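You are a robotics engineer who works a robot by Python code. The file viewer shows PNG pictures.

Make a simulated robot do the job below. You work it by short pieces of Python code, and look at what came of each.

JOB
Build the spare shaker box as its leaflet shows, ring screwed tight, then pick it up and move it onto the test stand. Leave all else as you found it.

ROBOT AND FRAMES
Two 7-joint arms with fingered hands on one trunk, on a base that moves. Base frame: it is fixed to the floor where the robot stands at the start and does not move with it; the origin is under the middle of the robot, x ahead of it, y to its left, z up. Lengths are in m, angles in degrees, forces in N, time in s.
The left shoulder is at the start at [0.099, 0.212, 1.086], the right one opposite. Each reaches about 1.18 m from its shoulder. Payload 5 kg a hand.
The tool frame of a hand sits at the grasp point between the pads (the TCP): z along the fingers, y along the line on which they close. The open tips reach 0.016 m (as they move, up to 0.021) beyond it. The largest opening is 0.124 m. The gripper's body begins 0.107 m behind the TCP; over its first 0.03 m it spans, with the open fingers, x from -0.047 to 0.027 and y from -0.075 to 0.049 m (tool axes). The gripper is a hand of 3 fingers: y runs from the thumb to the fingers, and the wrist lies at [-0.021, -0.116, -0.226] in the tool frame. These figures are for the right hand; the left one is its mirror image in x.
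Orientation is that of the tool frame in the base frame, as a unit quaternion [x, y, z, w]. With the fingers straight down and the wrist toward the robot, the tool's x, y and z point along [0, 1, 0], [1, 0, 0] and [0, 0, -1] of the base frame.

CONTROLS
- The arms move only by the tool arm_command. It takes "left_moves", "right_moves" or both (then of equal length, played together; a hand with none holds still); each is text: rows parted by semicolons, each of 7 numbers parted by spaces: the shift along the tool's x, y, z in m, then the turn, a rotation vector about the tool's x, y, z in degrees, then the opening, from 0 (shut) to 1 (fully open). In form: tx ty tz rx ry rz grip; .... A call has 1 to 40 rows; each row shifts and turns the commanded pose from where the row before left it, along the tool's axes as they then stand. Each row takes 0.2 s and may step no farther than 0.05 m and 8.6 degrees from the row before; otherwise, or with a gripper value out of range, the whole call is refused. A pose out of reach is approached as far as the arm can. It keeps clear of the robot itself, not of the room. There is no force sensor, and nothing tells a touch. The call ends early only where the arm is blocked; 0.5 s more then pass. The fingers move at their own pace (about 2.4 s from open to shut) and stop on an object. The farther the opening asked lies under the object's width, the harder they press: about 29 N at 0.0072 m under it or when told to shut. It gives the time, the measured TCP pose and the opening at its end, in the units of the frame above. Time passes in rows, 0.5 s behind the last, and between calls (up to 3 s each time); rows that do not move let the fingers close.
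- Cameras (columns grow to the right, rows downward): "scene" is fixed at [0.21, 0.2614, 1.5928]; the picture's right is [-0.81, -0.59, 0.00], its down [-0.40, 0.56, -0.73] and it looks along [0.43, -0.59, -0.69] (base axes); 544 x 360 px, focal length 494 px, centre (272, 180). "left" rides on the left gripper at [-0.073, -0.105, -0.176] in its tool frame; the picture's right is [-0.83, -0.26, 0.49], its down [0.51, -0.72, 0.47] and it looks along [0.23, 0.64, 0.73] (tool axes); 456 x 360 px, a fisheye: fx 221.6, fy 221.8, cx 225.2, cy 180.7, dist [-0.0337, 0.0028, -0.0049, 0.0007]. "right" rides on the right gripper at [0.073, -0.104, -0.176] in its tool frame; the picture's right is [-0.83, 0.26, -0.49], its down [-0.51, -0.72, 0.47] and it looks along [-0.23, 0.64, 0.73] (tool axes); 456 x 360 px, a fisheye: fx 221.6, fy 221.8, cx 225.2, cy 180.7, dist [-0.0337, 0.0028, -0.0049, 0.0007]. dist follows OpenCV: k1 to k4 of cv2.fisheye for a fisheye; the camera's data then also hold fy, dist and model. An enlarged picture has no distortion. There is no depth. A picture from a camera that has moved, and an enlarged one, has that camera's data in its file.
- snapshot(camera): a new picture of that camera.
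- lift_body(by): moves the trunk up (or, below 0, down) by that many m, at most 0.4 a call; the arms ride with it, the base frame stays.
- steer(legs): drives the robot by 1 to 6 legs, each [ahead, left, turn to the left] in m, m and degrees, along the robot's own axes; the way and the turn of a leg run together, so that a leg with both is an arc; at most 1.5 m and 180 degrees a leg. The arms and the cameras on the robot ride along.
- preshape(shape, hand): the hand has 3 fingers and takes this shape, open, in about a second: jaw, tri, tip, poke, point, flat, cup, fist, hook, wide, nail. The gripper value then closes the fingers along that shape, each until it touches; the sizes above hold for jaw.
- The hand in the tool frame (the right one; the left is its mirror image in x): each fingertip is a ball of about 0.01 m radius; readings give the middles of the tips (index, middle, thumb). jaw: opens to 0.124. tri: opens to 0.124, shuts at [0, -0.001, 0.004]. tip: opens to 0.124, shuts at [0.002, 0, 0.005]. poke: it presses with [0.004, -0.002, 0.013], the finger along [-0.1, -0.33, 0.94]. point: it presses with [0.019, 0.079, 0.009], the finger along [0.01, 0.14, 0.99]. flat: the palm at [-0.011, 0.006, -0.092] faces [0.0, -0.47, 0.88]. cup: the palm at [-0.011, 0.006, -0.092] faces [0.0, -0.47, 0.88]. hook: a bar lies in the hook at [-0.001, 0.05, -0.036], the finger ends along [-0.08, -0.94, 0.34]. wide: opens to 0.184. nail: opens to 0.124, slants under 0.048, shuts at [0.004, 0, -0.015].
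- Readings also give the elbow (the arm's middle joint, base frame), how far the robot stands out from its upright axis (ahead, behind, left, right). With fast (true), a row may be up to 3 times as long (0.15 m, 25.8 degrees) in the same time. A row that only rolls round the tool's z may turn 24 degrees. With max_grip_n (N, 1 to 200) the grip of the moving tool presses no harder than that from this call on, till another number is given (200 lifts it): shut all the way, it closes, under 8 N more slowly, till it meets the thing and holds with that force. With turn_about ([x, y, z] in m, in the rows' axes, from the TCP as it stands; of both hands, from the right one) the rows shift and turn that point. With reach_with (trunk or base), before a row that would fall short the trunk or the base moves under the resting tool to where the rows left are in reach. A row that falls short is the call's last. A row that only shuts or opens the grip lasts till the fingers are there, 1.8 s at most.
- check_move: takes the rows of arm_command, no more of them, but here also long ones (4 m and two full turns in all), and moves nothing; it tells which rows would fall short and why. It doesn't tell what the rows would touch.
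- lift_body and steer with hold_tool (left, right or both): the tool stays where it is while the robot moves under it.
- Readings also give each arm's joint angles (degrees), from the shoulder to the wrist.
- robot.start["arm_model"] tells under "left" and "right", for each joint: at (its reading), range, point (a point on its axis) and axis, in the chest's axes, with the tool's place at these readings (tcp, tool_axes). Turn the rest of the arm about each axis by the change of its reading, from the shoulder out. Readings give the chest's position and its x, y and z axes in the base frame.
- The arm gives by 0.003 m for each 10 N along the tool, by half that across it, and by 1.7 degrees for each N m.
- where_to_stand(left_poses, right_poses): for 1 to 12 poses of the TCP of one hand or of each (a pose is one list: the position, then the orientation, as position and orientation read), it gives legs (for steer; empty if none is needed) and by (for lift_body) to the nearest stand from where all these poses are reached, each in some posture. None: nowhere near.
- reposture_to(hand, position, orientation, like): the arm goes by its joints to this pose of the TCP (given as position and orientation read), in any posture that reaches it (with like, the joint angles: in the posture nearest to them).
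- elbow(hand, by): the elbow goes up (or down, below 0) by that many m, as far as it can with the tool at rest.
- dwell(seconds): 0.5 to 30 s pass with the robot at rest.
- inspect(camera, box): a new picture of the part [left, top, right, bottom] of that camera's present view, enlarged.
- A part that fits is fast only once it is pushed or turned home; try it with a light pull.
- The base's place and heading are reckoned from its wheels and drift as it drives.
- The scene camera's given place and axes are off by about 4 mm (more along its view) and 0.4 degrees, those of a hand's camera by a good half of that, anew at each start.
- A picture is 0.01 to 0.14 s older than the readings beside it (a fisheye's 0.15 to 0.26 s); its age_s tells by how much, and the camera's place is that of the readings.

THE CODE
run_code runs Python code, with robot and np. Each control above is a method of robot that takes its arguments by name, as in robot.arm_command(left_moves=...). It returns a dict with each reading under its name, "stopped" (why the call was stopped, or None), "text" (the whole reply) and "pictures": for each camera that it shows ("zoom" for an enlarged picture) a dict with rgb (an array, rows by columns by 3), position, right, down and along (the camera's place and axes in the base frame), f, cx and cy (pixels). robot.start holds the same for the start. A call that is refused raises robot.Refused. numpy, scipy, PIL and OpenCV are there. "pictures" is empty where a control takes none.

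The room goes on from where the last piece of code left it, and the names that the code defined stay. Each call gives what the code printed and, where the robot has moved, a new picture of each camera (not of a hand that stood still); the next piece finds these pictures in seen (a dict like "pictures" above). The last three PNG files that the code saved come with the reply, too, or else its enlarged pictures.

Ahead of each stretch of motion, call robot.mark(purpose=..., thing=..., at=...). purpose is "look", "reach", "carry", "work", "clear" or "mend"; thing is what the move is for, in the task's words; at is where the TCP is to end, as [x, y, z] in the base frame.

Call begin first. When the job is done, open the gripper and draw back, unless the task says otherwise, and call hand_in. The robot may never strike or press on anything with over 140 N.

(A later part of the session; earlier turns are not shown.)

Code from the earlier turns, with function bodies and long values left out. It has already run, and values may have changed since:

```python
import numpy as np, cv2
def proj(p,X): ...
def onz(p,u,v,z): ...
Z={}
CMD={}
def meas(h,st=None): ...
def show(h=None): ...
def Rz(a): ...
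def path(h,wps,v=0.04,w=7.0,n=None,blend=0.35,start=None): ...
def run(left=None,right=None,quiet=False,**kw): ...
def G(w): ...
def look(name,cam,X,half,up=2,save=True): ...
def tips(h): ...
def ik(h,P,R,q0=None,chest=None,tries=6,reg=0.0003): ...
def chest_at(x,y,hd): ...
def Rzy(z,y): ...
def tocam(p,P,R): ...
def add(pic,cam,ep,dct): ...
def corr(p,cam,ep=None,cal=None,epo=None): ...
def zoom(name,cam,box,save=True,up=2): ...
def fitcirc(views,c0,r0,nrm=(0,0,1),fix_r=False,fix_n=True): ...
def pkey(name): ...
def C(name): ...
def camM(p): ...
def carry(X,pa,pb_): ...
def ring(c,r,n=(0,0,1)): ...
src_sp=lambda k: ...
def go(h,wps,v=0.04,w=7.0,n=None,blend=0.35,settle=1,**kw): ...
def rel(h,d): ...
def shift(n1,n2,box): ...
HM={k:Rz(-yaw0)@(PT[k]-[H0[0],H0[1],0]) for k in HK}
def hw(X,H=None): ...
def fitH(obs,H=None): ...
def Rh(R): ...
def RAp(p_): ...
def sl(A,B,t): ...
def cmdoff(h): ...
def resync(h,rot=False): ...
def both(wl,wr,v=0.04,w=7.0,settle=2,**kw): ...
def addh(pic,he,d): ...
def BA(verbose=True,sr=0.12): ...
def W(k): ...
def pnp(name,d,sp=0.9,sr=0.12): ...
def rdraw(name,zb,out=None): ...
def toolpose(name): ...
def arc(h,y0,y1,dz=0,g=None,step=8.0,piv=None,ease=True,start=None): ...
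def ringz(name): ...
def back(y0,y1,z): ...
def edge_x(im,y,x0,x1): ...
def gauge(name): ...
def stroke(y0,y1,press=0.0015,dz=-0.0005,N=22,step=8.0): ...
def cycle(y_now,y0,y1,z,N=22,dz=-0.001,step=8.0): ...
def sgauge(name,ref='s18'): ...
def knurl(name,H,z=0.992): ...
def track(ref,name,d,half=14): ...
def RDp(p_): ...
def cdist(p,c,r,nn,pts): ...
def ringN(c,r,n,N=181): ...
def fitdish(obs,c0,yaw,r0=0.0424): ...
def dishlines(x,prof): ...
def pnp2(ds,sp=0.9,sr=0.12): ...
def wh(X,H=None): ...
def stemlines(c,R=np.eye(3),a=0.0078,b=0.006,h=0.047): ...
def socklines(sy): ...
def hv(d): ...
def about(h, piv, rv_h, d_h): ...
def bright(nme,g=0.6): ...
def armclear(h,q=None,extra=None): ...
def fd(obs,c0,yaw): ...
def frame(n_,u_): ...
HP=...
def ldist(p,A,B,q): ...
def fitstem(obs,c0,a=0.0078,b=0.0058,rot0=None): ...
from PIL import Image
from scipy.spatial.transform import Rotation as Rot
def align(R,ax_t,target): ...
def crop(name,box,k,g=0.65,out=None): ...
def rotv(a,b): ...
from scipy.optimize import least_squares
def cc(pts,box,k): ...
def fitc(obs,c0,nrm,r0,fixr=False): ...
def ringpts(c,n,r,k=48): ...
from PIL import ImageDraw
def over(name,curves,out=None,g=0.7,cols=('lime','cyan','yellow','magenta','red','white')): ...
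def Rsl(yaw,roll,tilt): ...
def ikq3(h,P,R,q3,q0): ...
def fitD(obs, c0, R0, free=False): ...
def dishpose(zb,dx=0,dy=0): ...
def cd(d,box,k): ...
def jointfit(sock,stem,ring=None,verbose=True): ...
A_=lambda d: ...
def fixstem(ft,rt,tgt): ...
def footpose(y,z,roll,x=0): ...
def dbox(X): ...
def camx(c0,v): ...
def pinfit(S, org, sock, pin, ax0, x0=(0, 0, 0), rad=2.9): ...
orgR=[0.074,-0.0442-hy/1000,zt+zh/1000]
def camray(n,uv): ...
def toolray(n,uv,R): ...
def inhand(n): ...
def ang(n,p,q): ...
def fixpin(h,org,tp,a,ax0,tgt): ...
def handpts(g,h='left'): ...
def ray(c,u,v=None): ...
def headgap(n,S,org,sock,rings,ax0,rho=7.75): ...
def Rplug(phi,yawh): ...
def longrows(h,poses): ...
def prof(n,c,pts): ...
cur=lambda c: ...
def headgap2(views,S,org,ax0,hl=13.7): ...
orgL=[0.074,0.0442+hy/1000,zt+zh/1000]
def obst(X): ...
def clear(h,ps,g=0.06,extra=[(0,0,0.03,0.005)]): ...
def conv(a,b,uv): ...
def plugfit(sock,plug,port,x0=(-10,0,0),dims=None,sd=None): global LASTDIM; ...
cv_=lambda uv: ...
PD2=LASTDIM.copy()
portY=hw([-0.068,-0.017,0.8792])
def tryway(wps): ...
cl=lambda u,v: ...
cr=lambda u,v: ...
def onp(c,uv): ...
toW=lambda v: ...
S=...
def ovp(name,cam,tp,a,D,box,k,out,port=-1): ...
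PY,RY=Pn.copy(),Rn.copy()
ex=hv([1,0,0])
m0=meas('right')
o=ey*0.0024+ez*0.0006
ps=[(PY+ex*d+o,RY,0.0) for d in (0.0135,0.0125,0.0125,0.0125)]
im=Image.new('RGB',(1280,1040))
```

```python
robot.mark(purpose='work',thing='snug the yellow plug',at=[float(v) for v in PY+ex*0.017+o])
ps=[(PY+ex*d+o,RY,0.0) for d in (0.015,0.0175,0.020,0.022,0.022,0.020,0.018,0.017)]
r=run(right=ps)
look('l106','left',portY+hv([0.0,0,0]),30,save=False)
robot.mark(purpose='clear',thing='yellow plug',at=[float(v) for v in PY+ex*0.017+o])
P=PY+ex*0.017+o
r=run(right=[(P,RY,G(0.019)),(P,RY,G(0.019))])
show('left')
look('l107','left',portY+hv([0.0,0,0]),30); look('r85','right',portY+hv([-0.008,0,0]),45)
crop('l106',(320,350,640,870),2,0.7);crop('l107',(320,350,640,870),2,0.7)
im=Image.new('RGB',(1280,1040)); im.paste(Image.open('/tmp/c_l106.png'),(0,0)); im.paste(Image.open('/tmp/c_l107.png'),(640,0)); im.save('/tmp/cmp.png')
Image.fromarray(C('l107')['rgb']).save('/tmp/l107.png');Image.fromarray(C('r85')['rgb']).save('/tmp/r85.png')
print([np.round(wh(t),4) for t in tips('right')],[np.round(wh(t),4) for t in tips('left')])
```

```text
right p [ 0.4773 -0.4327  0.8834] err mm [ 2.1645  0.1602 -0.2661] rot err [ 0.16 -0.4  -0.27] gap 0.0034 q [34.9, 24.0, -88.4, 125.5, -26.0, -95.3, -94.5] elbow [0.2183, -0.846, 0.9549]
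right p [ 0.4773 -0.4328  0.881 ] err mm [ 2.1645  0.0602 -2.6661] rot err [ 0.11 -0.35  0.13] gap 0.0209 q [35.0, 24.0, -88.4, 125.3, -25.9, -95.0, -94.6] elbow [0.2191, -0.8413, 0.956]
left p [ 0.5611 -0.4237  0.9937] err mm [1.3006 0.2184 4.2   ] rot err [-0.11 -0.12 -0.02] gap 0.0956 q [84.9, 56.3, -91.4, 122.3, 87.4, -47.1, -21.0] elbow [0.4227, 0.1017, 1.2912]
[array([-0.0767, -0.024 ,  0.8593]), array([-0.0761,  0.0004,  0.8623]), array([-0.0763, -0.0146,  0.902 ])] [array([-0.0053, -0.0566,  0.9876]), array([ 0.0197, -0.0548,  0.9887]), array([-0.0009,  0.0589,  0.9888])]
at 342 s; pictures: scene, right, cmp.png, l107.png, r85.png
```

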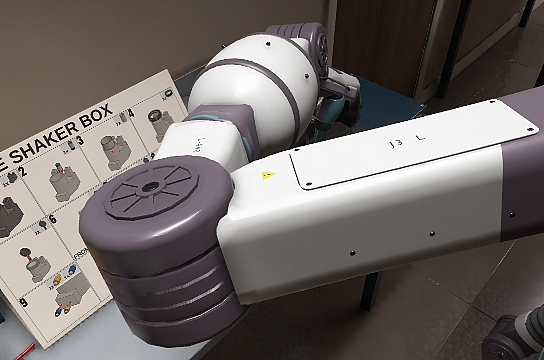

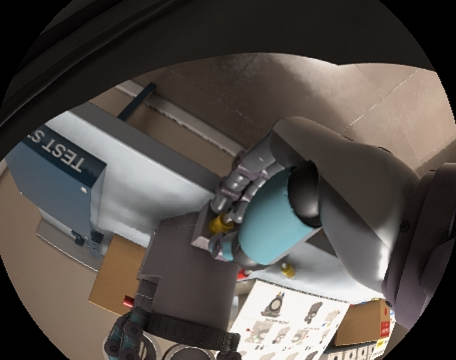

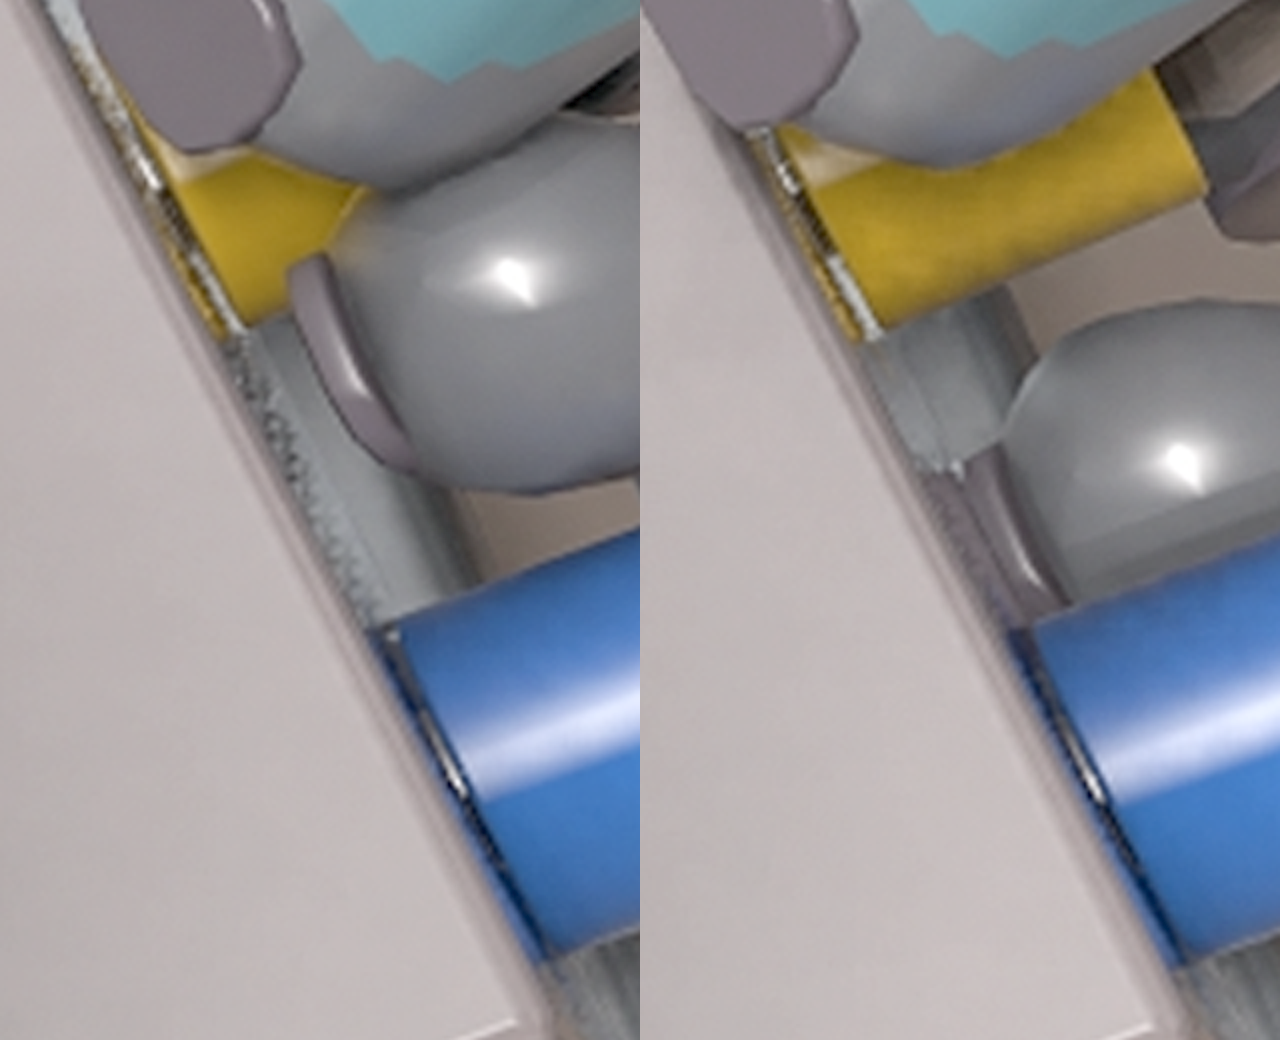

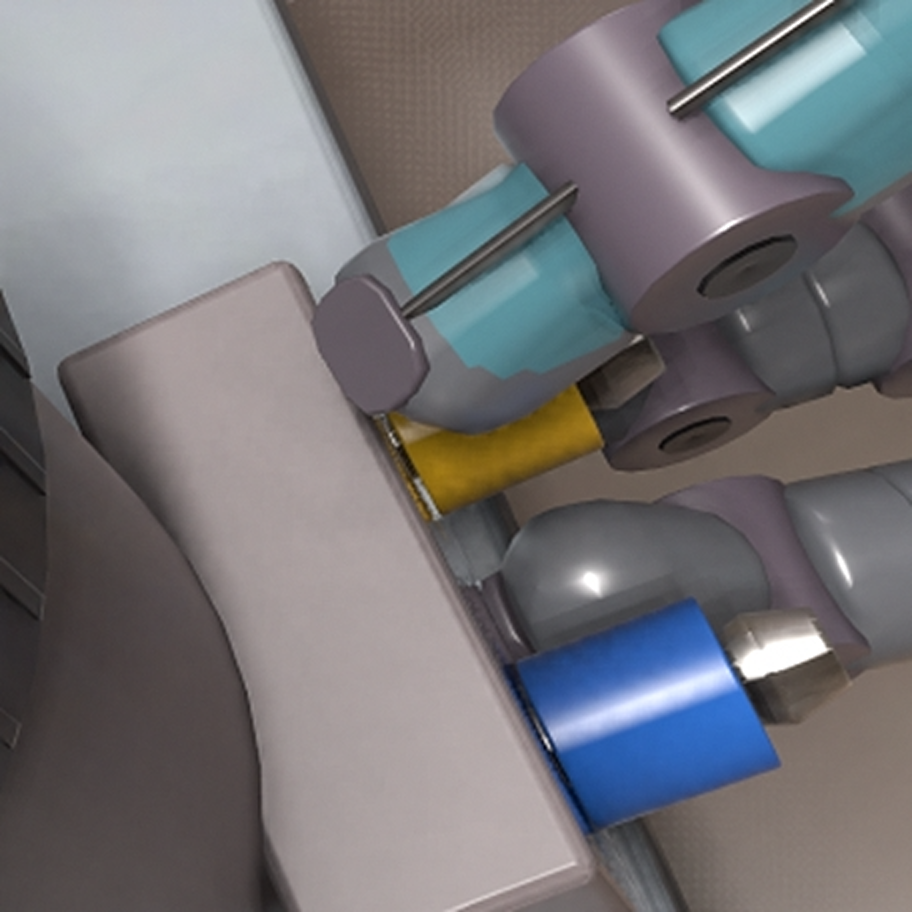

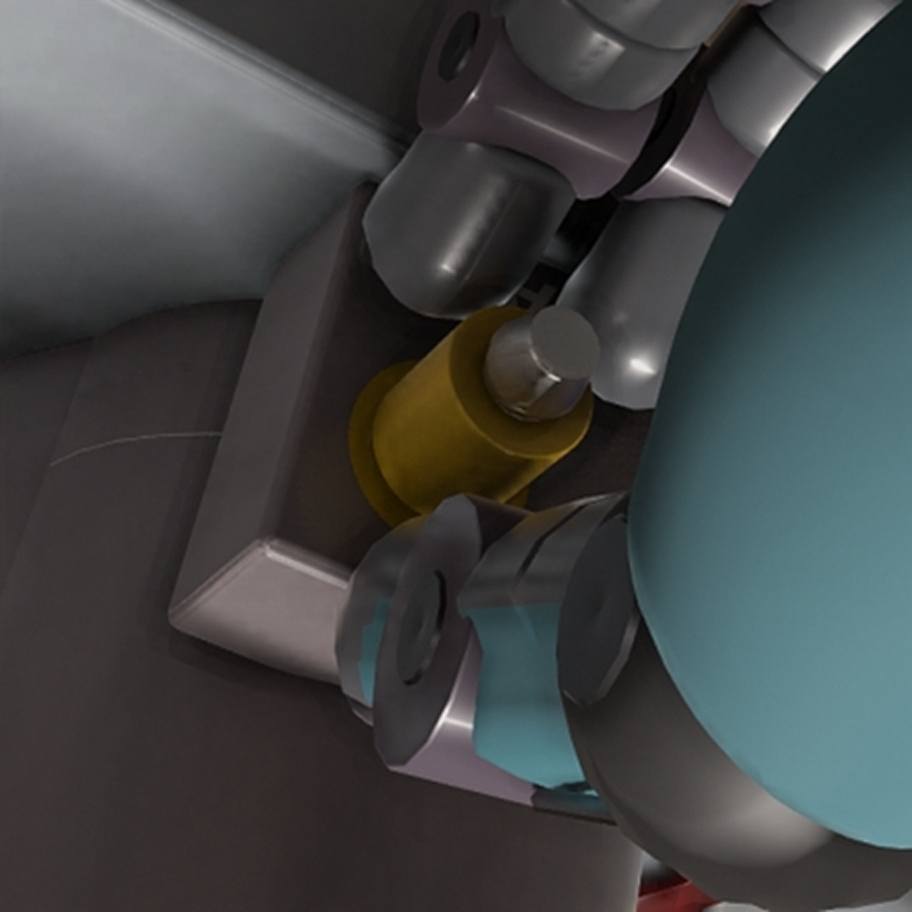

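```python
P=CMD['right']['p']; R=CMD['right']['R']; g=CMD['right']['g']
Pb=P-ex*0.038
def yawed(d,pitch=0): return Rz(d)@Rot.from_rotvec(hv([0,1,0])*np.radians(pitch)).as_matrix()@R
opts={'back':[(Pb,R,g)],
'A':[(Pb,R,g),([0.44,-0.53,0.915],yawed(12),g),([0.46,-0.70,0.96],yawed(30,5),g),([0.47,-0.90,0.98],yawed(55,10),g)],
'B':[(Pb,R,g),([0.445,-0.55,0.90],yawed(15),g),([0.45,-0.72,0.92],yawed(35),g),([0.45,-0.90,0.94],yawed(55),g)],
'C':[(Pb,R,g),([0.44,-0.55,0.895],yawed(15),g),([0.43,-0.72,0.91],yawed(35),g),([0.42,-0.88,0.93],yawed(50),g)]}
for k,w_ in opts.items():
    print(k,tryway(w_), clear('right',path('right',w_,v=0.035,w=7.5)[4:] or [w_[0]],g=0.021))
```

```text
back (2, 'every row is in reach', np.float64(0.015)) {'stand': (np.float64(0.144), 0), 'table': (np.float64(0.033), 0), 'box': (np.float64(0.284), 0), 'tube': (np.float64(0.034), 0), 'lfing': (np.float64(0.106), 0), 'pin': (np.float64(0.126), 0)}
A (17, 'right hand would fall short: row 8, 9, 10 (row 8: joint 4 at its end (1 is at the shoulder); short by 0.03 m and 3.0 degrees; another posture of the a', np.float64(0.011)) {'stand': (np.float64(0.05), 2), 'table': (np.float64(0.049), 0), 'box': (np.float64(0.263), 2), 'tube': (np.float64(0.079), 0), 'lfing': (np.float64(0.076), 0), 'pin': (np.float64(0.119), 0)}
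B (16, 'every row is in reach', np.float64(0.012)) {'stand': (np.float64(0.029), 6), 'table': (np.float64(0.031), 6), 'box': (np.float64(0.263), 1), 'tube': (np.float64(0.085), 0), 'lfing': (np.float64(0.088), 0), 'pin': (np.float64(0.118), 0)}
C (16, 'every row is in reach', np.float64(0.011)) {'stand': (np.float64(0.044), 5), 'table': (np.float64(0.031), 0), 'box': (np.float64(0.27), 1), 'tube': (np.float64(0.084), 0), 'lfing': (np.float64(0.094), 0), 'pin': (np.float64(0.122), 0)}
at 342 s; pictures: scene
```

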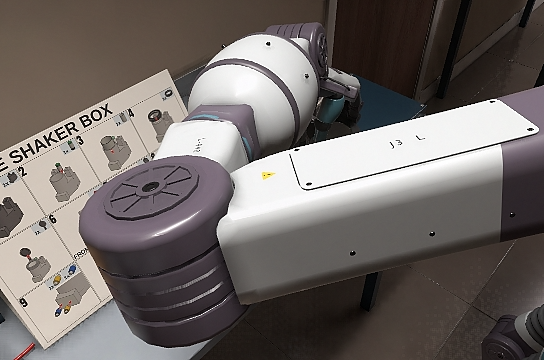

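```python
c=C('l107')
for k,uv,z in (('y rear',(603,446),0.8765),('y front',(440,519),0.8765),('b rear',(780,765),0.8765),('b front',(592,825),0.8765),('b rear up',(697,599),0.882),('b front up',(520,662),0.882),('y nip',(665,366),0.8775),('b nip',(850,681),0.8775),('top-',(297,272),0.896),('top+',(592,872),0.896)):
    print(k,np.round(wh(onz(c,uv,z))*1000,2))
```

```text
Traceback (most recent call last):
  File "code254", line 3, in <module>
    print(k,np.round(wh(onz(c,uv,z))*1000,2))
                        ~~~^^^^^^^^
TypeError: onz() missing 1 required positional argument: 'z'
at 342 s; pictures: none, as the robot has not moved
```

```python
for k,uv,z in (('y rear',(603,446),0.8765),('y front',(440,519),0.8765),('b rear',(780,765),0.8765),('b front',(592,825),0.8765),('b rear up',(697,599),0.882),('b front up',(520,662),0.882),('y nip',(665,366),0.8775),('b nip',(850,681),0.8775),('top-',(297,272),0.896),('top+',(592,872),0.896)):
    d=ray(c,uv); X=c['position']+d*(z-c['position'][2])/d[2]; print(k,np.round(wh(X)*1000,2))
```

```text
y rear [-83.98  -8.12 876.5 ]
y front [-65.95  -7.62 876.5 ]
b rear [-83.96  26.81 876.5 ]
b front [-65.81  25.91 876.5 ]
b rear up [-84.65  11.39 882.  ]
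b front up [-66.94  10.75 882.  ]
y nip [-93.23 -12.97 877.5 ]
b nip [-93.29  22.25 877.5 ]
top- [-65.17 -30.5  896.  ]
top+ [-64.92  34.62 896.  ]
at 342 s; pictures: none, as the robot has not moved
```

```python
Pe=np.array([0.42,-0.90,0.94]); Re=yawed(52)
ps=[(P-ex*d,R,g) for d in (0.004,0.013,0.026,0.037)]
st=dict(p=ps[-1][0],R=R,g=g)
ps+=path('right',[([0.437,-0.55,0.897],yawed(15),g),([0.43,-0.72,0.912],yawed(35),G(0.04)),(Pe,Re,G(0.06))],v=0.04,w=7.5,start=st)
print(len(ps),robot.check_move(right_moves=longrows('right',[(p_[0],p_[1]) for p_ in ps]))['text'][:200])
print(clear('right',ps[5:],g=0.04))
print([np.round(wh(p_[0]),3) for p_ in ps[3:8]])
```

```text
18 every row is in reach
right fingertips at the last pose, as now bent (base frame): [[0.431, -0.905, 0.918], [0.412, -0.888, 0.92], [0.423, -0.898, 0.96]]
{'stand': (np.float64(0.045), 6), 'table': (np.float64(0.033), 2), 'box': (np.float64(0.272), 2), 'tube': (np.float64(0.048), 0), 'lfing': (np.float64(0.095), 1), 'pin': (np.float64(0.122), 1)}
[array([-0.12 , -0.013,  0.884]), array([-0.119, -0.03 ,  0.886]), array([-0.118, -0.063,  0.889]), array([-0.116, -0.1  ,  0.893]), array([-0.115, -0.138,  0.897])]
at 342 s; pictures: scene
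```

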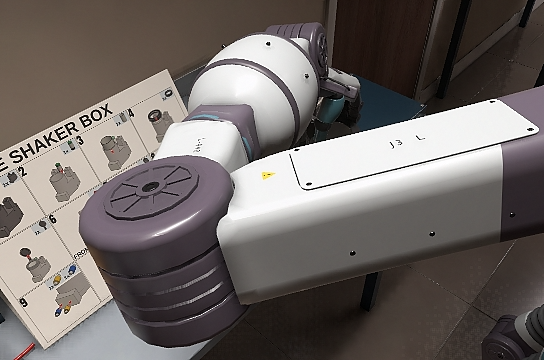

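```python
robot.mark(purpose='clear',thing='yellow plug',at=[float(v) for v in Pe])
r=run(right=ps+[ps[-1]]); show('left')
look('l108','left',portY+hv([0.0,0.017,0]),45); look('r86','right',np.array([0.58,-0.58,0.92]),110)
```

```text
right p [ 0.4177 -0.9003  0.939 ] err mm [-2.3 -0.3 -1. ] rot err [-0.24 -0.38 -0.43] gap 0.0587 q [-39.7, 123.4, -27.5, 117.6, -114.3, -41.7, 0.6] elbow [0.2151, -1.0892, 1.5023]
left p [ 0.5593 -0.4229  0.9895] err mm [-0.4994  1.0184  0.    ] rot err [ 0.8  -0.11 -0.02] gap 0.0888 q [85.4, 55.8, -92.9, 122.0, 86.9, -47.0, -20.6] elbow [0.4219, 0.0978, 1.2901]
at 351 s; pictures: scene, right, left, l108.png, r86.png
```

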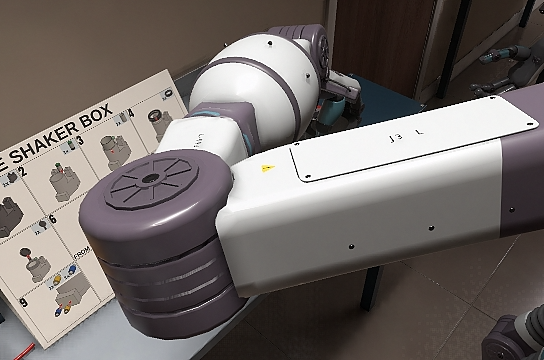

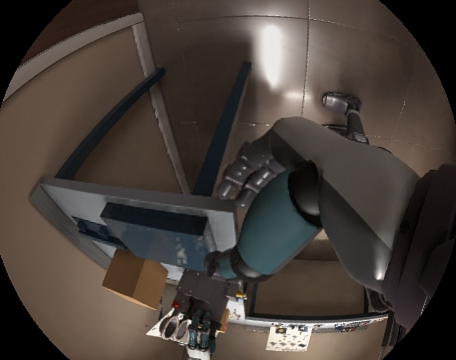

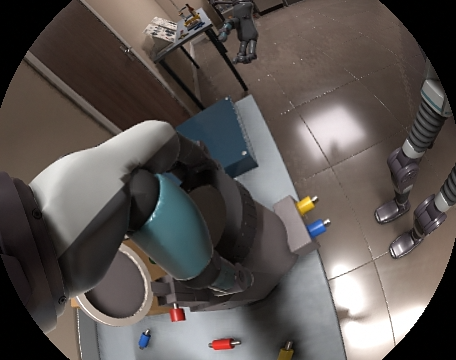

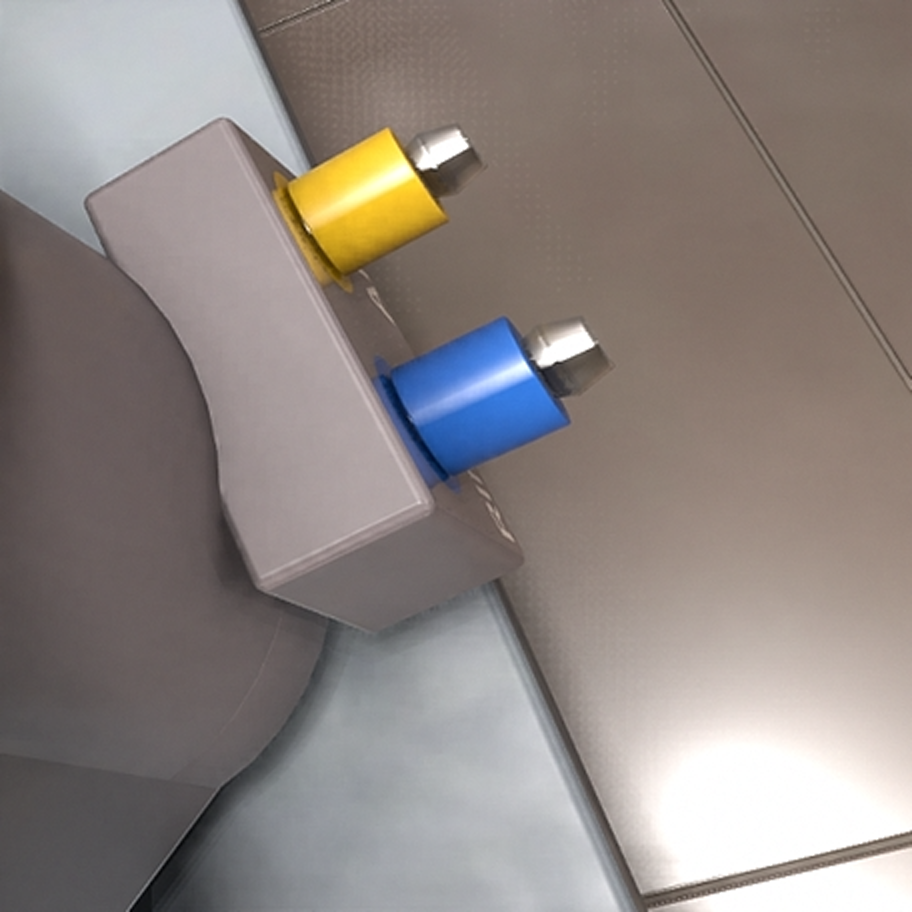

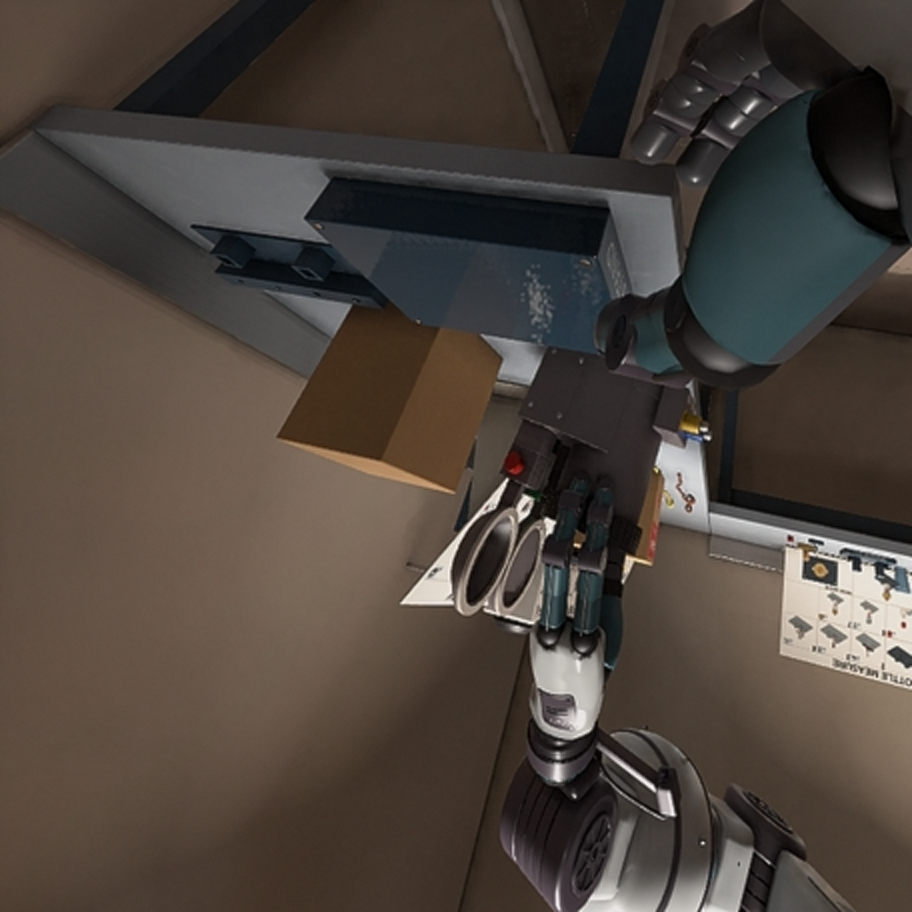

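```python
print(r['text'])
print([np.round(wh(t),4) for t in tips('left')])
look('r87','right',np.array([0.58,-0.44,0.97]),50); look('l109','left',np.array([0.56,-0.42,0.97]),110); look('l110','left',np.array([0.57,-0.37,0.98]),60)
```

```text
time_s: 351.4
left_position: [0.5593, -0.4229, 0.9895]
left_orientation: [1.0, 0.01, 0.001, -0.007]
left_finger_gap: 0.0888
left_shape: tri
left_fingertips: [[-0.0131, 0.0537, 0.0056], [0.013, 0.0555, 0.0052], [-0.0003, -0.0528, 0.004]]
left_joint angles: [85.4, 55.8, -92.9, 122.0, 86.9, -47.0, -20.6]
left_elbow: [0.4219, 0.0978, 1.2901]
right_position: [0.4177, -0.9003, 0.939]
right_orientation: [0.663, -0.28, 0.23, -0.655]
right_finger_gap: 0.0587
right_shape: tri
right_fingertips: [[0.0123, 0.0388, 0.0056], [-0.0115, 0.0401, 0.0051], [0.0007, -0.0391, 0.003]]
right_joint angles: [-39.7, 123.4, -27.5, 117.6, -114.3, -41.7, 0.6]
right_elbow: [0.2151, -1.0892, 1.5023]
right joints allow a turn about the tool's z of: [90.0, -210.0]
trunk travel left (down, up): [-0.548, 0.016]
robot x, y, heading: [0.0537, -0.4527, -6.2]
stands out: [0.565, 0.26, 0.665, 0.722]
chest position: [0.0522, -0.4497, 1.3711]
chest axes: [[0.9784, -0.1077, -0.1762], [0.1094, 0.994, 0.0], [0.1752, -0.0193, 0.9843]]
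[array([-0.0085, -0.0536,  0.9831]), array([ 0.0177, -0.0536,  0.9836]), array([-0.0031,  0.0535,  0.9862])]
at 351 s; pictures: r87.png, l109.png, l110.png
```

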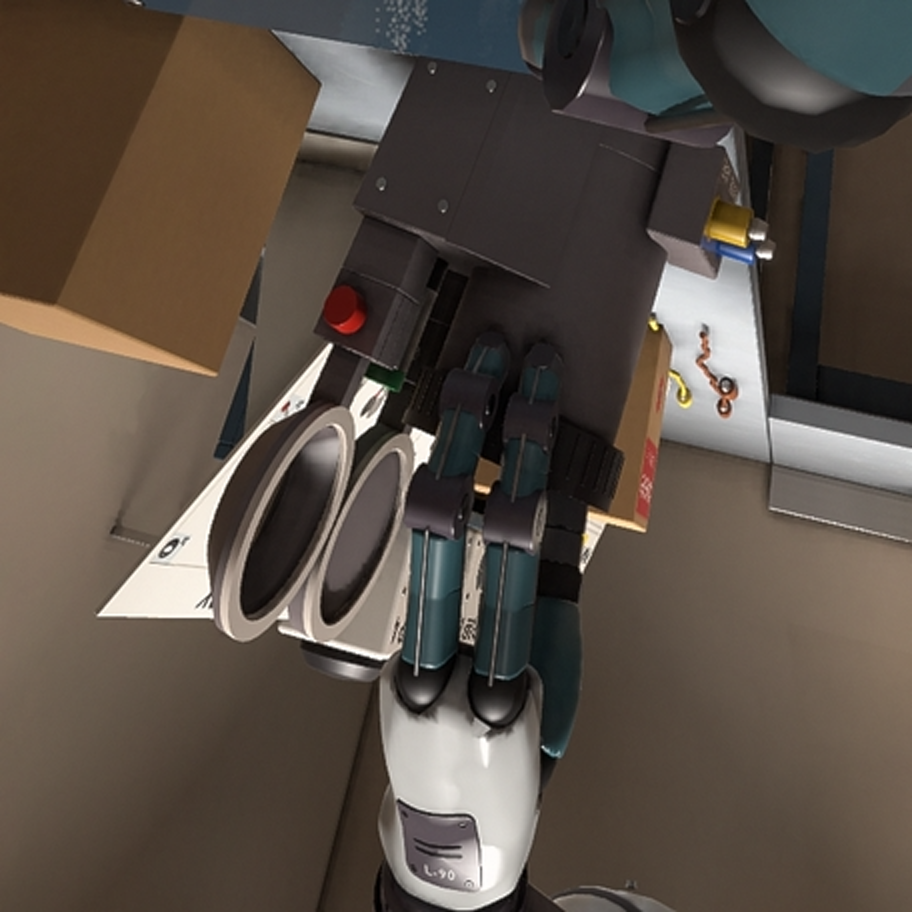

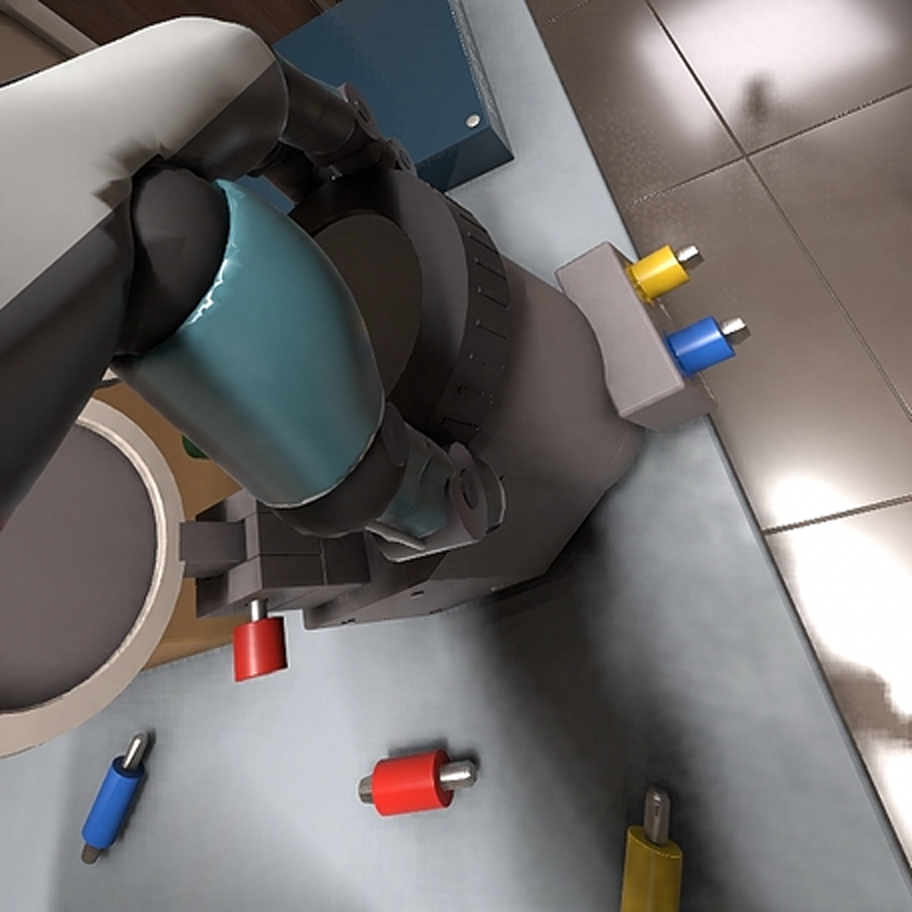

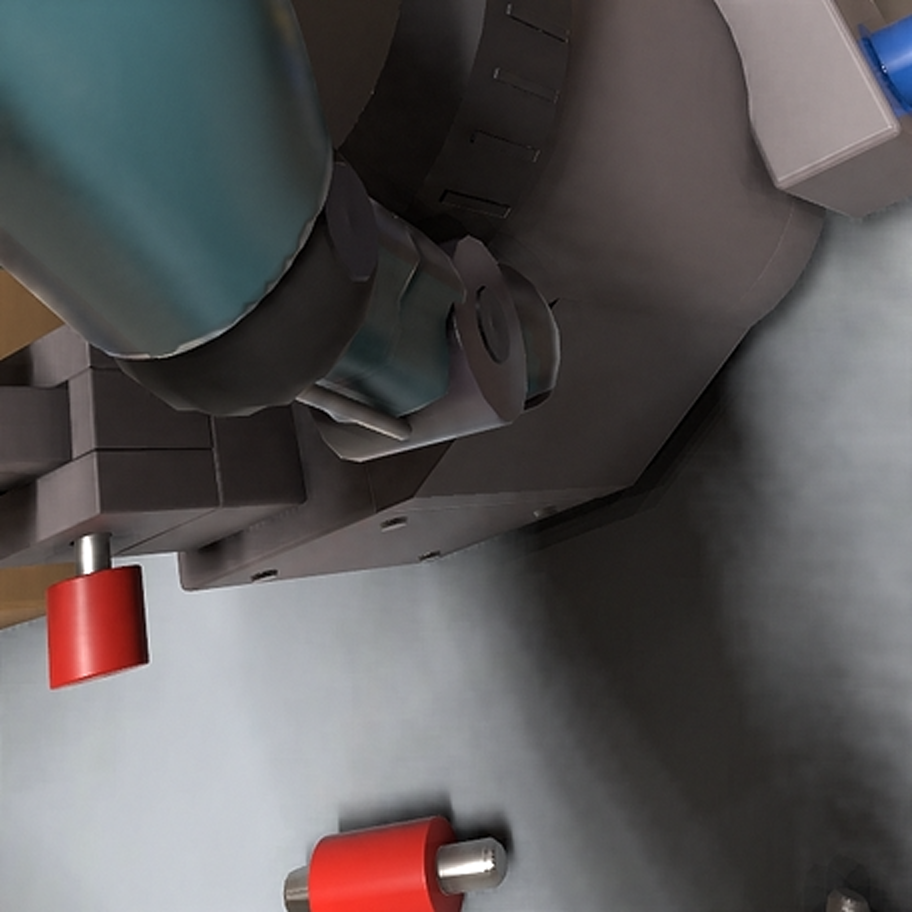

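```python
import re
print(HM)
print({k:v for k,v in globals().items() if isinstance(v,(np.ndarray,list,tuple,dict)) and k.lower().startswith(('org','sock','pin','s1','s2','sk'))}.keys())
for n in list(Z)[130:]:
    c=C(n); X=hw([0.07,0.062,0.985]); 
    if (X-c['position'])@c['along']>0:
        u=proj(c,X)
        if 0<u[0]<c['rgb'].shape[1] and 0<u[1]<c['rgb'].shape[0]: print(n,np.round(u),np.round(c['position'],3),round(c['f']),end=' | ')
```

```text
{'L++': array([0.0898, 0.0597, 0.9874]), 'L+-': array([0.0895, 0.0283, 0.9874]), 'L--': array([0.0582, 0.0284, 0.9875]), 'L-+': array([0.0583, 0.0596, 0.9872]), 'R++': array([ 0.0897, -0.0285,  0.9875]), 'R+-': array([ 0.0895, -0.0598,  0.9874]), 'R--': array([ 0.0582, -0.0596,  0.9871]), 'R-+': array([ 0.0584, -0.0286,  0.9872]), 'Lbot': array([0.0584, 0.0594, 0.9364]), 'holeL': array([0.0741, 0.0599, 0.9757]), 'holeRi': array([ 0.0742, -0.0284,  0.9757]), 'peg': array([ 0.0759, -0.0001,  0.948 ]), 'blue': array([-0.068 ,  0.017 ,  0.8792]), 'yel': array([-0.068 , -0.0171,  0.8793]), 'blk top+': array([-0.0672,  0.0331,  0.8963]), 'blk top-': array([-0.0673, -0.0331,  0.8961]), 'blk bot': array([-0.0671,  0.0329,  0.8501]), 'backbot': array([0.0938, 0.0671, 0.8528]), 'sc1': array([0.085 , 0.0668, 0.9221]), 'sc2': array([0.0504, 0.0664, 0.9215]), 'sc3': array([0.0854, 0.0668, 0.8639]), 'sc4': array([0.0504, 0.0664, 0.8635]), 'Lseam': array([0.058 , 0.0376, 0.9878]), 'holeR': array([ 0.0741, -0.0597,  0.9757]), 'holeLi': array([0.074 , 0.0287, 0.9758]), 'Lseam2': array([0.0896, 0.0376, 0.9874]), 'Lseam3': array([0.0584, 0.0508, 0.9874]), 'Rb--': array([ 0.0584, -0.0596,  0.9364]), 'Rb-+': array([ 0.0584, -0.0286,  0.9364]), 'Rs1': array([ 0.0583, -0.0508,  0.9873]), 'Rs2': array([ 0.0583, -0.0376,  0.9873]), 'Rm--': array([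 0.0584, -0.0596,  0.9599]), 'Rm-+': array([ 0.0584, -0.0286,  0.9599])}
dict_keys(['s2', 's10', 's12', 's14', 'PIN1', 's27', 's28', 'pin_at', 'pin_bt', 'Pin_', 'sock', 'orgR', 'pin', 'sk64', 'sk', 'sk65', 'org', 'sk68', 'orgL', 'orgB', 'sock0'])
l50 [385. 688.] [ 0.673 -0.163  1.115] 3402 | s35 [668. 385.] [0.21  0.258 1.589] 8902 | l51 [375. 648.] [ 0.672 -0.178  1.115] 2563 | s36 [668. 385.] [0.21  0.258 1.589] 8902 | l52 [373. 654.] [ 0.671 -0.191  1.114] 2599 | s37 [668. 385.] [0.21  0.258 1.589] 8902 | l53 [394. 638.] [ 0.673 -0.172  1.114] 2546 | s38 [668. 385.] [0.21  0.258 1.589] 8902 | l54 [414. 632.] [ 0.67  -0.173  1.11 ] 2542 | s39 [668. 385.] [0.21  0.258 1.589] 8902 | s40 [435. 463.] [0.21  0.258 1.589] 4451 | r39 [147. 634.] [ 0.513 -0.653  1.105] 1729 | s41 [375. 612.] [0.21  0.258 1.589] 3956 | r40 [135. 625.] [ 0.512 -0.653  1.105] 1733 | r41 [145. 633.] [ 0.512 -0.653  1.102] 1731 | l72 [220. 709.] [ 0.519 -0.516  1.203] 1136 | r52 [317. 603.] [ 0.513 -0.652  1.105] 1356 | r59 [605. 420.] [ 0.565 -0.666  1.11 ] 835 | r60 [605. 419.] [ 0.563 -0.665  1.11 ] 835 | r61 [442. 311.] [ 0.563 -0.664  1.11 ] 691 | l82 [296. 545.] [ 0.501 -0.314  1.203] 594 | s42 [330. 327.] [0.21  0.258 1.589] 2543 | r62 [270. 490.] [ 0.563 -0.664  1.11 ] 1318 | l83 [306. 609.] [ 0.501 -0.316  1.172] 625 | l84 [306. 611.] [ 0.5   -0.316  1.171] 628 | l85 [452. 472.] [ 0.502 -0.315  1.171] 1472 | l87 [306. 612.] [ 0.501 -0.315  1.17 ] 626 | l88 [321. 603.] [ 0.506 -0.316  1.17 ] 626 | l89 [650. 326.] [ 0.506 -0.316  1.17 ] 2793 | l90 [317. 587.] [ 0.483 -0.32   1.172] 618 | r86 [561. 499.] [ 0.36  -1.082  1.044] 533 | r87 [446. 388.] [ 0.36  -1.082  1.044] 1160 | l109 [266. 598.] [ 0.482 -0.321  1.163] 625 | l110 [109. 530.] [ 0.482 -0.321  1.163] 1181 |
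at 351 s; pictures: none, as the robot has not moved
```

```python
names=['l82','l83','l84','l87','l88','l90','l109']
im=Image.new('RGB',(1400,800))
for i,n in enumerate(names):
    c=C(n); u=proj(c,hw([0.074,0.062,0.976])); 
    if n=='l109': u=np.array([258,615])
    t=Image.fromarray(c['rgb']).crop((int(u[0]-70),int(u[1]-80),int(u[0]+70),int(u[1]+80))).resize((350,400),Image.BICUBIC)
    ImageDraw.Draw(t).text((5,5),n,fill='yellow'); im.paste(t,(350*(i%4),400*(i//4)))
im.save('/tmp/cmp.png')
Image.fromarray(C('l90')['rgb']).save('/tmp/l90.png')
```

```text
at 351 s; pictures: cmp.png, l90.png
```

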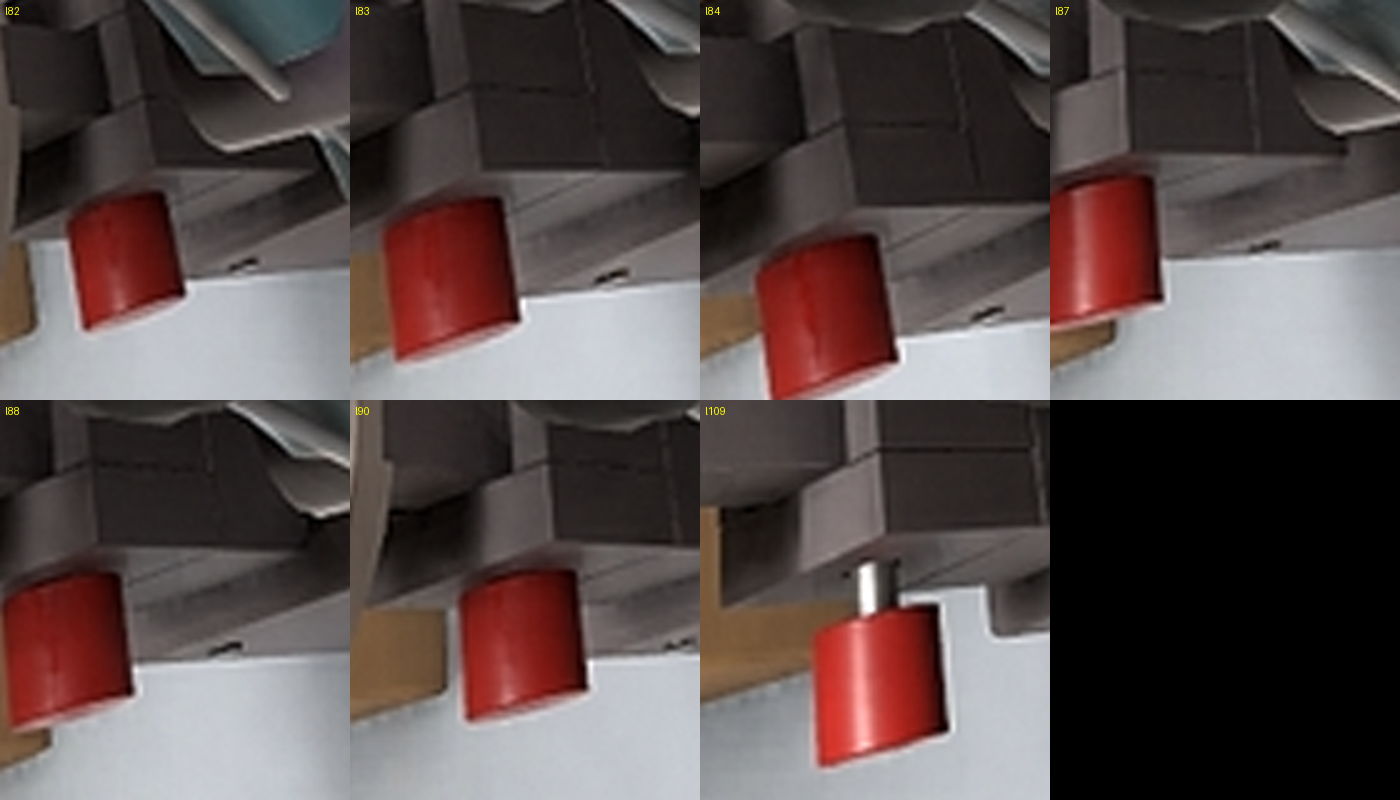

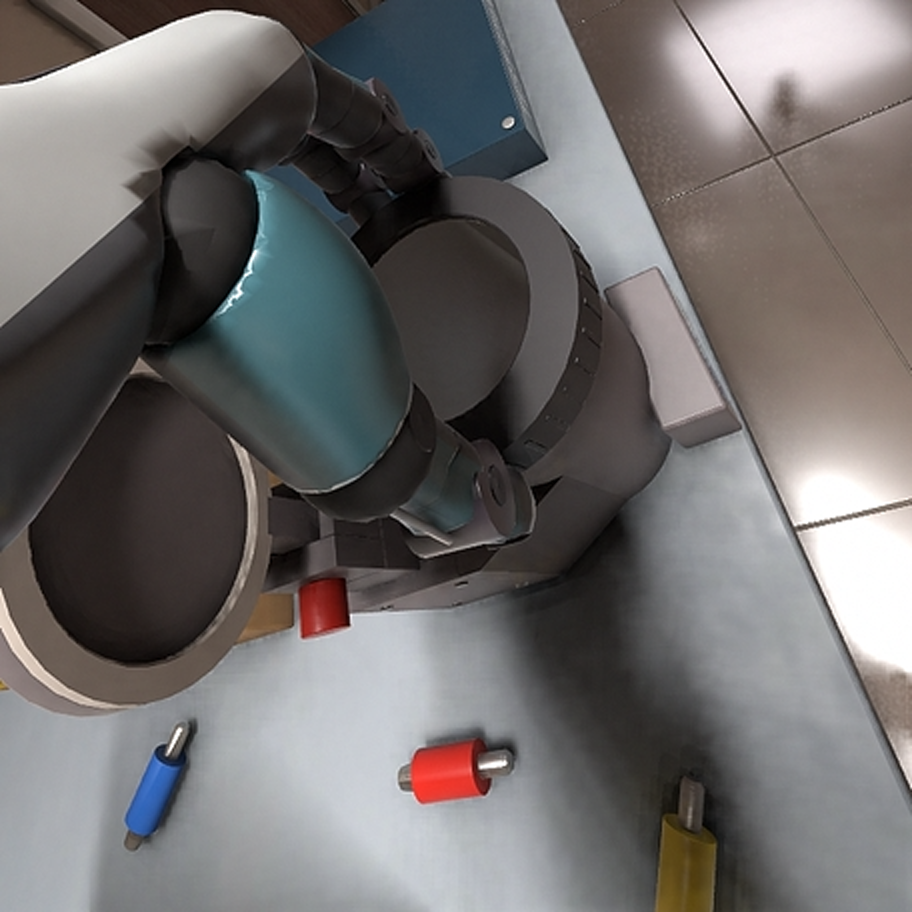

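```python
M=dict(HM); 
for k in('sc1','sc2','sc3','sc4'): M[k+'r']=HM[k]*[1,-1,1]
w,t,b,dp,py=PD2[:5]
for k,v in S.items(): M[k]=np.array([-0.068,0,0.8792])+np.array(v)/1000
O0=np.array([0,0,0.851])
def b2w(x,X): return np.array(x[:3])/1000+Rot.from_euler('xyz',x[3:6],degrees=True).as_matrix()@(np.array(X)-O0)
def fit6(obs,x0=None,freecam=True):
    names=list(obs); x0=np.array([HP[0]*1000,HP[1]*1000,851,0,0,HP[2]]) if x0 is None else np.array(x0)
    def f(x):
        out=[]
        for i,n in enumerate(names):
            v=x[6+6*i:12+6*i]; c=camx(C(n),v); out+=list(v[:3]/2*0.3)+list(v[3:]/0.3*0.3)
            for k,uv in obs[n].items():
                X=b2w(x,M[k]); out+=list((proj(c,X)-np.array(uv))*np.linalg.norm(c['position']-X)/c['f']*1000)
        return np.array(out)
    s=least_squares(f,np.r_[x0,np.zeros(6*len(names))]); 
    print('pose',np.round(s.x[:6],1),'res',np.round(s.fun,1)); return s.x[:6]
obs={'l108':{'top-':(226,119),'top+':(432,503),'back+':(258,587),'back-':(86,200),'bot+':(524,562),'bb+':(374,633)},
'l110':{'L-+':(100,511),'Lbot':(305,503),'sc2':(394,523),'sc1':(264,575),'sc3':(430,556),'sc4':(545,512)},
'r87':{'sc1r':(381,184),'sc2r':(443,206),'sc3r':(432,68),'sc4r':(491,86)}}
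X6=fit6(obs)
for k,v in {'back bot L':[0.094,0.067,0.851],'back bot R':[0.094,-0.067,0.851],'front bot':[-0.068,0,0.851],'ring top c':[0,0,1.003],'dishL top':[0.074,0.044,1.091],'dishR top':[0.078,-0.044,1.091],'dishR back':[0.097,-0.044,1.048],'pin1':[0.074,0.0597,0.9757]}.items(): print(k,np.round(b2w(X6,v),4))
```

```text
pose [ 550.3 -424.3  864.5   -0.1    8.3   -1.7] res [ 0.1  0.1 -0.3 -0.2  0.1 -0.2 -0.4 -0.1 -0.4  0.6  0.5 -0.1  0.3 -0.2  0.1  0.2 -0.1 -0.4 -0.1 -0.1  0.3  0.2 -0.1  0.2  0.1  0.1  0.2 -0.8 -0.5  0.3  0.
  0.4 -0.3  0.3  0.4 -0.2  0.  -0.   0.1  0.1  0.  -0.   0.1  0.2 -0.2 -0.1 -0.1 -0.1  0.2  0.1]
back bot L [ 0.6452 -0.36    0.8508]
back bot R [ 0.6414 -0.494   0.8509]
front bot [ 0.4831 -0.4224  0.8743]
ring top c [ 0.5723 -0.4248  1.0148]
dishL top [ 0.6595 -0.3832  1.0911]
dishR top [ 0.661  -0.4712  1.0907]
dishR back [ 0.6735 -0.4717  1.0454]
pin1 [ 0.6433 -0.3671  0.977 ]
at 351 s; pictures: none, as the robot has not moved
```

```python
def fmt(m): 
    P_,R_=m; return f"p{np.round(P_,4)} z{np.round(R_[:,2],2)} y{np.round(R_[:,1],2)}"
for n in ['l48','l50','l51','l52','l53','l54','l55','r35','l72','l73','l74','l75','l76','l77','l78','l79','l80','l81','r59','r61','l82']:
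    h=Z[n].get('hands'); 
    if h: print(n,'L',fmt(h['left']),'| R',fmt(h['right']))
print(orgL,orgR)
def w2b(x,X): return Rot.from_euler('xyz',x[3:6],degrees=True).as_matrix().T@(np.array(X)-np.array(x[:3])/1000)+O0
def onb(x,c,uv,z):
    o_=w2b(x,c['position']); d=w2b(x,c['position']+ray(c,uv))-o_; return (o_+d*(z-o_[2])/d[2])*1000
c=C('l108')
for k,uv,z in (('y rear',(448,220),0.8765),('y rear up',(389,128),0.882),('b rear',(571,424),0.8765),('b rear up',(505,318),0.882),('y nip',(486,166),0.8775),('b nip',(612,365),0.8775),('top-',(228,120),0.896),('top+',(434,500),0.896)):
    print(k,np.round(onb(X6,c,uv,z),2))
```

```text
l48 L p[ 0.6521 -0.3267  0.977 ] z[-0.07 -1.   -0.05] y[ 0.5   0.01 -0.86] | R p[ 0.6363 -0.5107  0.9722] z[ 0.09  0.92 -0.37] y[ 0.99 -0.1   0.  ]
l50 L p[ 0.6507 -0.3291  0.9785] z[-0.07 -1.   -0.05] y[ 0.5   0.01 -0.86] | R p[ 0.6364 -0.5107  0.9722] z[ 0.09  0.92 -0.37] y[ 0.99 -0.1   0.  ]
l51 L p[ 0.6477 -0.3442  0.9785] z[-0.07 -1.   -0.05] y[ 0.5   0.01 -0.86] | R p[ 0.6364 -0.5107  0.9723] z[ 0.09  0.92 -0.37] y[ 0.99 -0.1   0.  ]
l52 L p[ 0.6472 -0.3561  0.9783] z[-0.07 -1.   -0.05] y[ 0.5   0.01 -0.86] | R p[ 0.6365 -0.5107  0.9722] z[ 0.09  0.92 -0.37] y[ 0.99 -0.1   0.  ]
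l53 L p[ 0.6488 -0.3377  0.9784] z[-0.07 -1.   -0.05] y[ 0.5   0.01 -0.86] | R p[ 0.6331 -0.5076  0.9722] z[ 0.1   0.92 -0.37] y[ 0.99 -0.1   0.  ]
l54 L p[ 0.6489 -0.3422  0.9751] z[-0.06 -1.   -0.05] y[ 0.5   0.01 -0.86] | R p[ 0.6333 -0.5077  0.9731] z[ 0.1   0.92 -0.37] y[ 0.99 -0.11  0.01]
l55 L p[ 0.8414 -0.6681  1.0257] z[-0.03 -0.17 -0.98] y[-0.13 -0.98  0.17] | R p[ 0.631  -0.5301  0.9743] z[ 0.1   0.92 -0.37] y[ 0.99 -0.1   0.  ]
r35 L p[ 0.8414 -0.6681  1.0257] z[-0.03 -0.17 -0.98] y[-0.13 -0.98  0.17] | R p[ 0.631  -0.5301  0.9743] z[ 0.1   0.92 -0.37] y[ 0.99 -0.1   0.  ]
l72 L p[ 0.6519 -0.4733  1.0402] z[ 0.1  -0.05 -0.99] y[ 0.97 -0.2   0.11] | R p[ 0.6305 -0.5299  0.9732] z[ 0.1   0.92 -0.37] y[ 0.99 -0.1   0.  ]
l73 L p[ 0.6519 -0.4733  1.0402] z[ 0.1  -0.05 -0.99] y[ 0.97 -0.2   0.11] | R p[ 0.6305 -0.5299  0.9732] z[ 0.1   0.92 -0.37] y[ 0.99 -0.1   0.  ]
l74 L p[ 0.6516 -0.4731  1.0404] z[ 0.1  -0.05 -0.99] y[ 0.97 -0.2   0.11] | R p[ 0.9663 -0.629   0.9393] z[ 0.06 -0.01 -1.  ] y[0.64 0.76 0.03]
l75 L p[ 0.6514 -0.4731  1.0404] z[ 0.1  -0.05 -0.99] y[ 0.97 -0.2   0.11] | R p[ 0.9718 -0.6274  0.9013] z[ 0.06 -0.   -1.  ] y[0.64 0.76 0.03]
l76 L p[ 0.6515 -0.4729  1.0405] z[ 0.1  -0.05 -0.99] y[ 0.97 -0.2   0.11] | R p[ 0.9606 -0.6381  0.96  ] z[ 0.06 -0.   -1.  ] y[0.64 0.76 0.03]
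l77 L p[ 0.6515 -0.4728  1.0403] z[ 0.1  -0.05 -0.99] y[ 0.97 -0.2   0.11] | R p[ 0.633  -0.5384  0.9727] z[ 0.14  0.99 -0.03] y[ 0.81 -0.13 -0.57]
l78 L p[ 0.6515 -0.4728  1.0403] z[ 0.1  -0.05 -0.99] y[ 0.97 -0.2   0.11] | R p[ 0.6315 -0.5369  0.9766] z[ 0.15  0.99 -0.08] y[ 0.81 -0.17 -0.56]
l79 L p[ 0.6515 -0.4728  1.0403] z[ 0.1  -0.05 -0.99] y[ 0.97 -0.2   0.11] | R p[ 0.6321 -0.5304  0.9782] z[ 0.15  0.99 -0.08] y[ 0.81 -0.17 -0.56]
l80 L p[ 0.6517 -0.4725  1.0403] z[ 0.1  -0.05 -0.99] y[ 0.97 -0.2   0.11] | R p[ 0.6326 -0.5177  0.9767] z[ 0.15  0.99 -0.09] y[ 0.81 -0.17 -0.56]
l81 L p[ 0.6517 -0.4727  1.0403] z[ 0.1  -0.05 -0.99] y[ 0.97 -0.2   0.11] | R p[ 0.6332 -0.5089  0.9757] z[ 0.15  0.99 -0.08] y[ 0.81 -0.17 -0.56]
r59 L p[ 0.6517 -0.4727  1.0403] z[ 0.1  -0.05 -0.99] y[ 0.97 -0.2   0.11] | R p[ 0.6332 -0.5089  0.9757] z[ 0.15  0.99 -0.08] y[ 0.81 -0.17 -0.56]
r61 L p[ 0.5683 -0.4215  1.0285] z[ 0.  0. -1.] y[-0.07 -1.   -0.  ] | R p[ 0.6333 -0.5089  0.976 ] z[ 0.15  0.98 -0.08] y[ 0.81 -0.17 -0.56]
l82 L p[ 0.5683 -0.4215  1.0285] z[ 0.  0. -1.] y[-0.07 -1.   -0.  ] | R p[ 0.6333 -0.5089  0.976 ] z[ 0.15  0.98 -0.08] y[ 0.81 -0.17 -0.56]
[0.074, 0.05974, np.float64(0.975714341526933)] [0.074, -0.05974, np.float64(0.975714341526933)]
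y rear [-86.51 -10.24 876.5 ]
y rear up [-86.6  -25.66 882.  ]
b rear [-86.58  24.51 876.5 ]
b rear up [-86.88   9.05 882.  ]
y nip [-95.5  -14.55 877.5 ]
b nip [-95.52  19.99 877.5 ]
top- [-67.67 -33.42 896.  ]
top+ [-68.43  31.56 896.  ]
at 351 s; pictures: none, as the robot has not moved
```

```python
im=Image.new('RGB',(1368,912))
for i,n in enumerate(['l52','l53','l54','r57','r58','r60']):
    t=Image.fromarray(C(n)['rgb']).resize((456,456),Image.LANCZOS); ImageDraw.Draw(t).text((5,5),n,fill='yellow'); im.paste(t,(456*(i%3),456*(i//3)))
im.save('/tmp/cmp.png')
look('r88','right',b2w(X6,[0.074,-0.062,0.976]),30)
```

```text
at 351 s; pictures: cmp.png, r88.png
```

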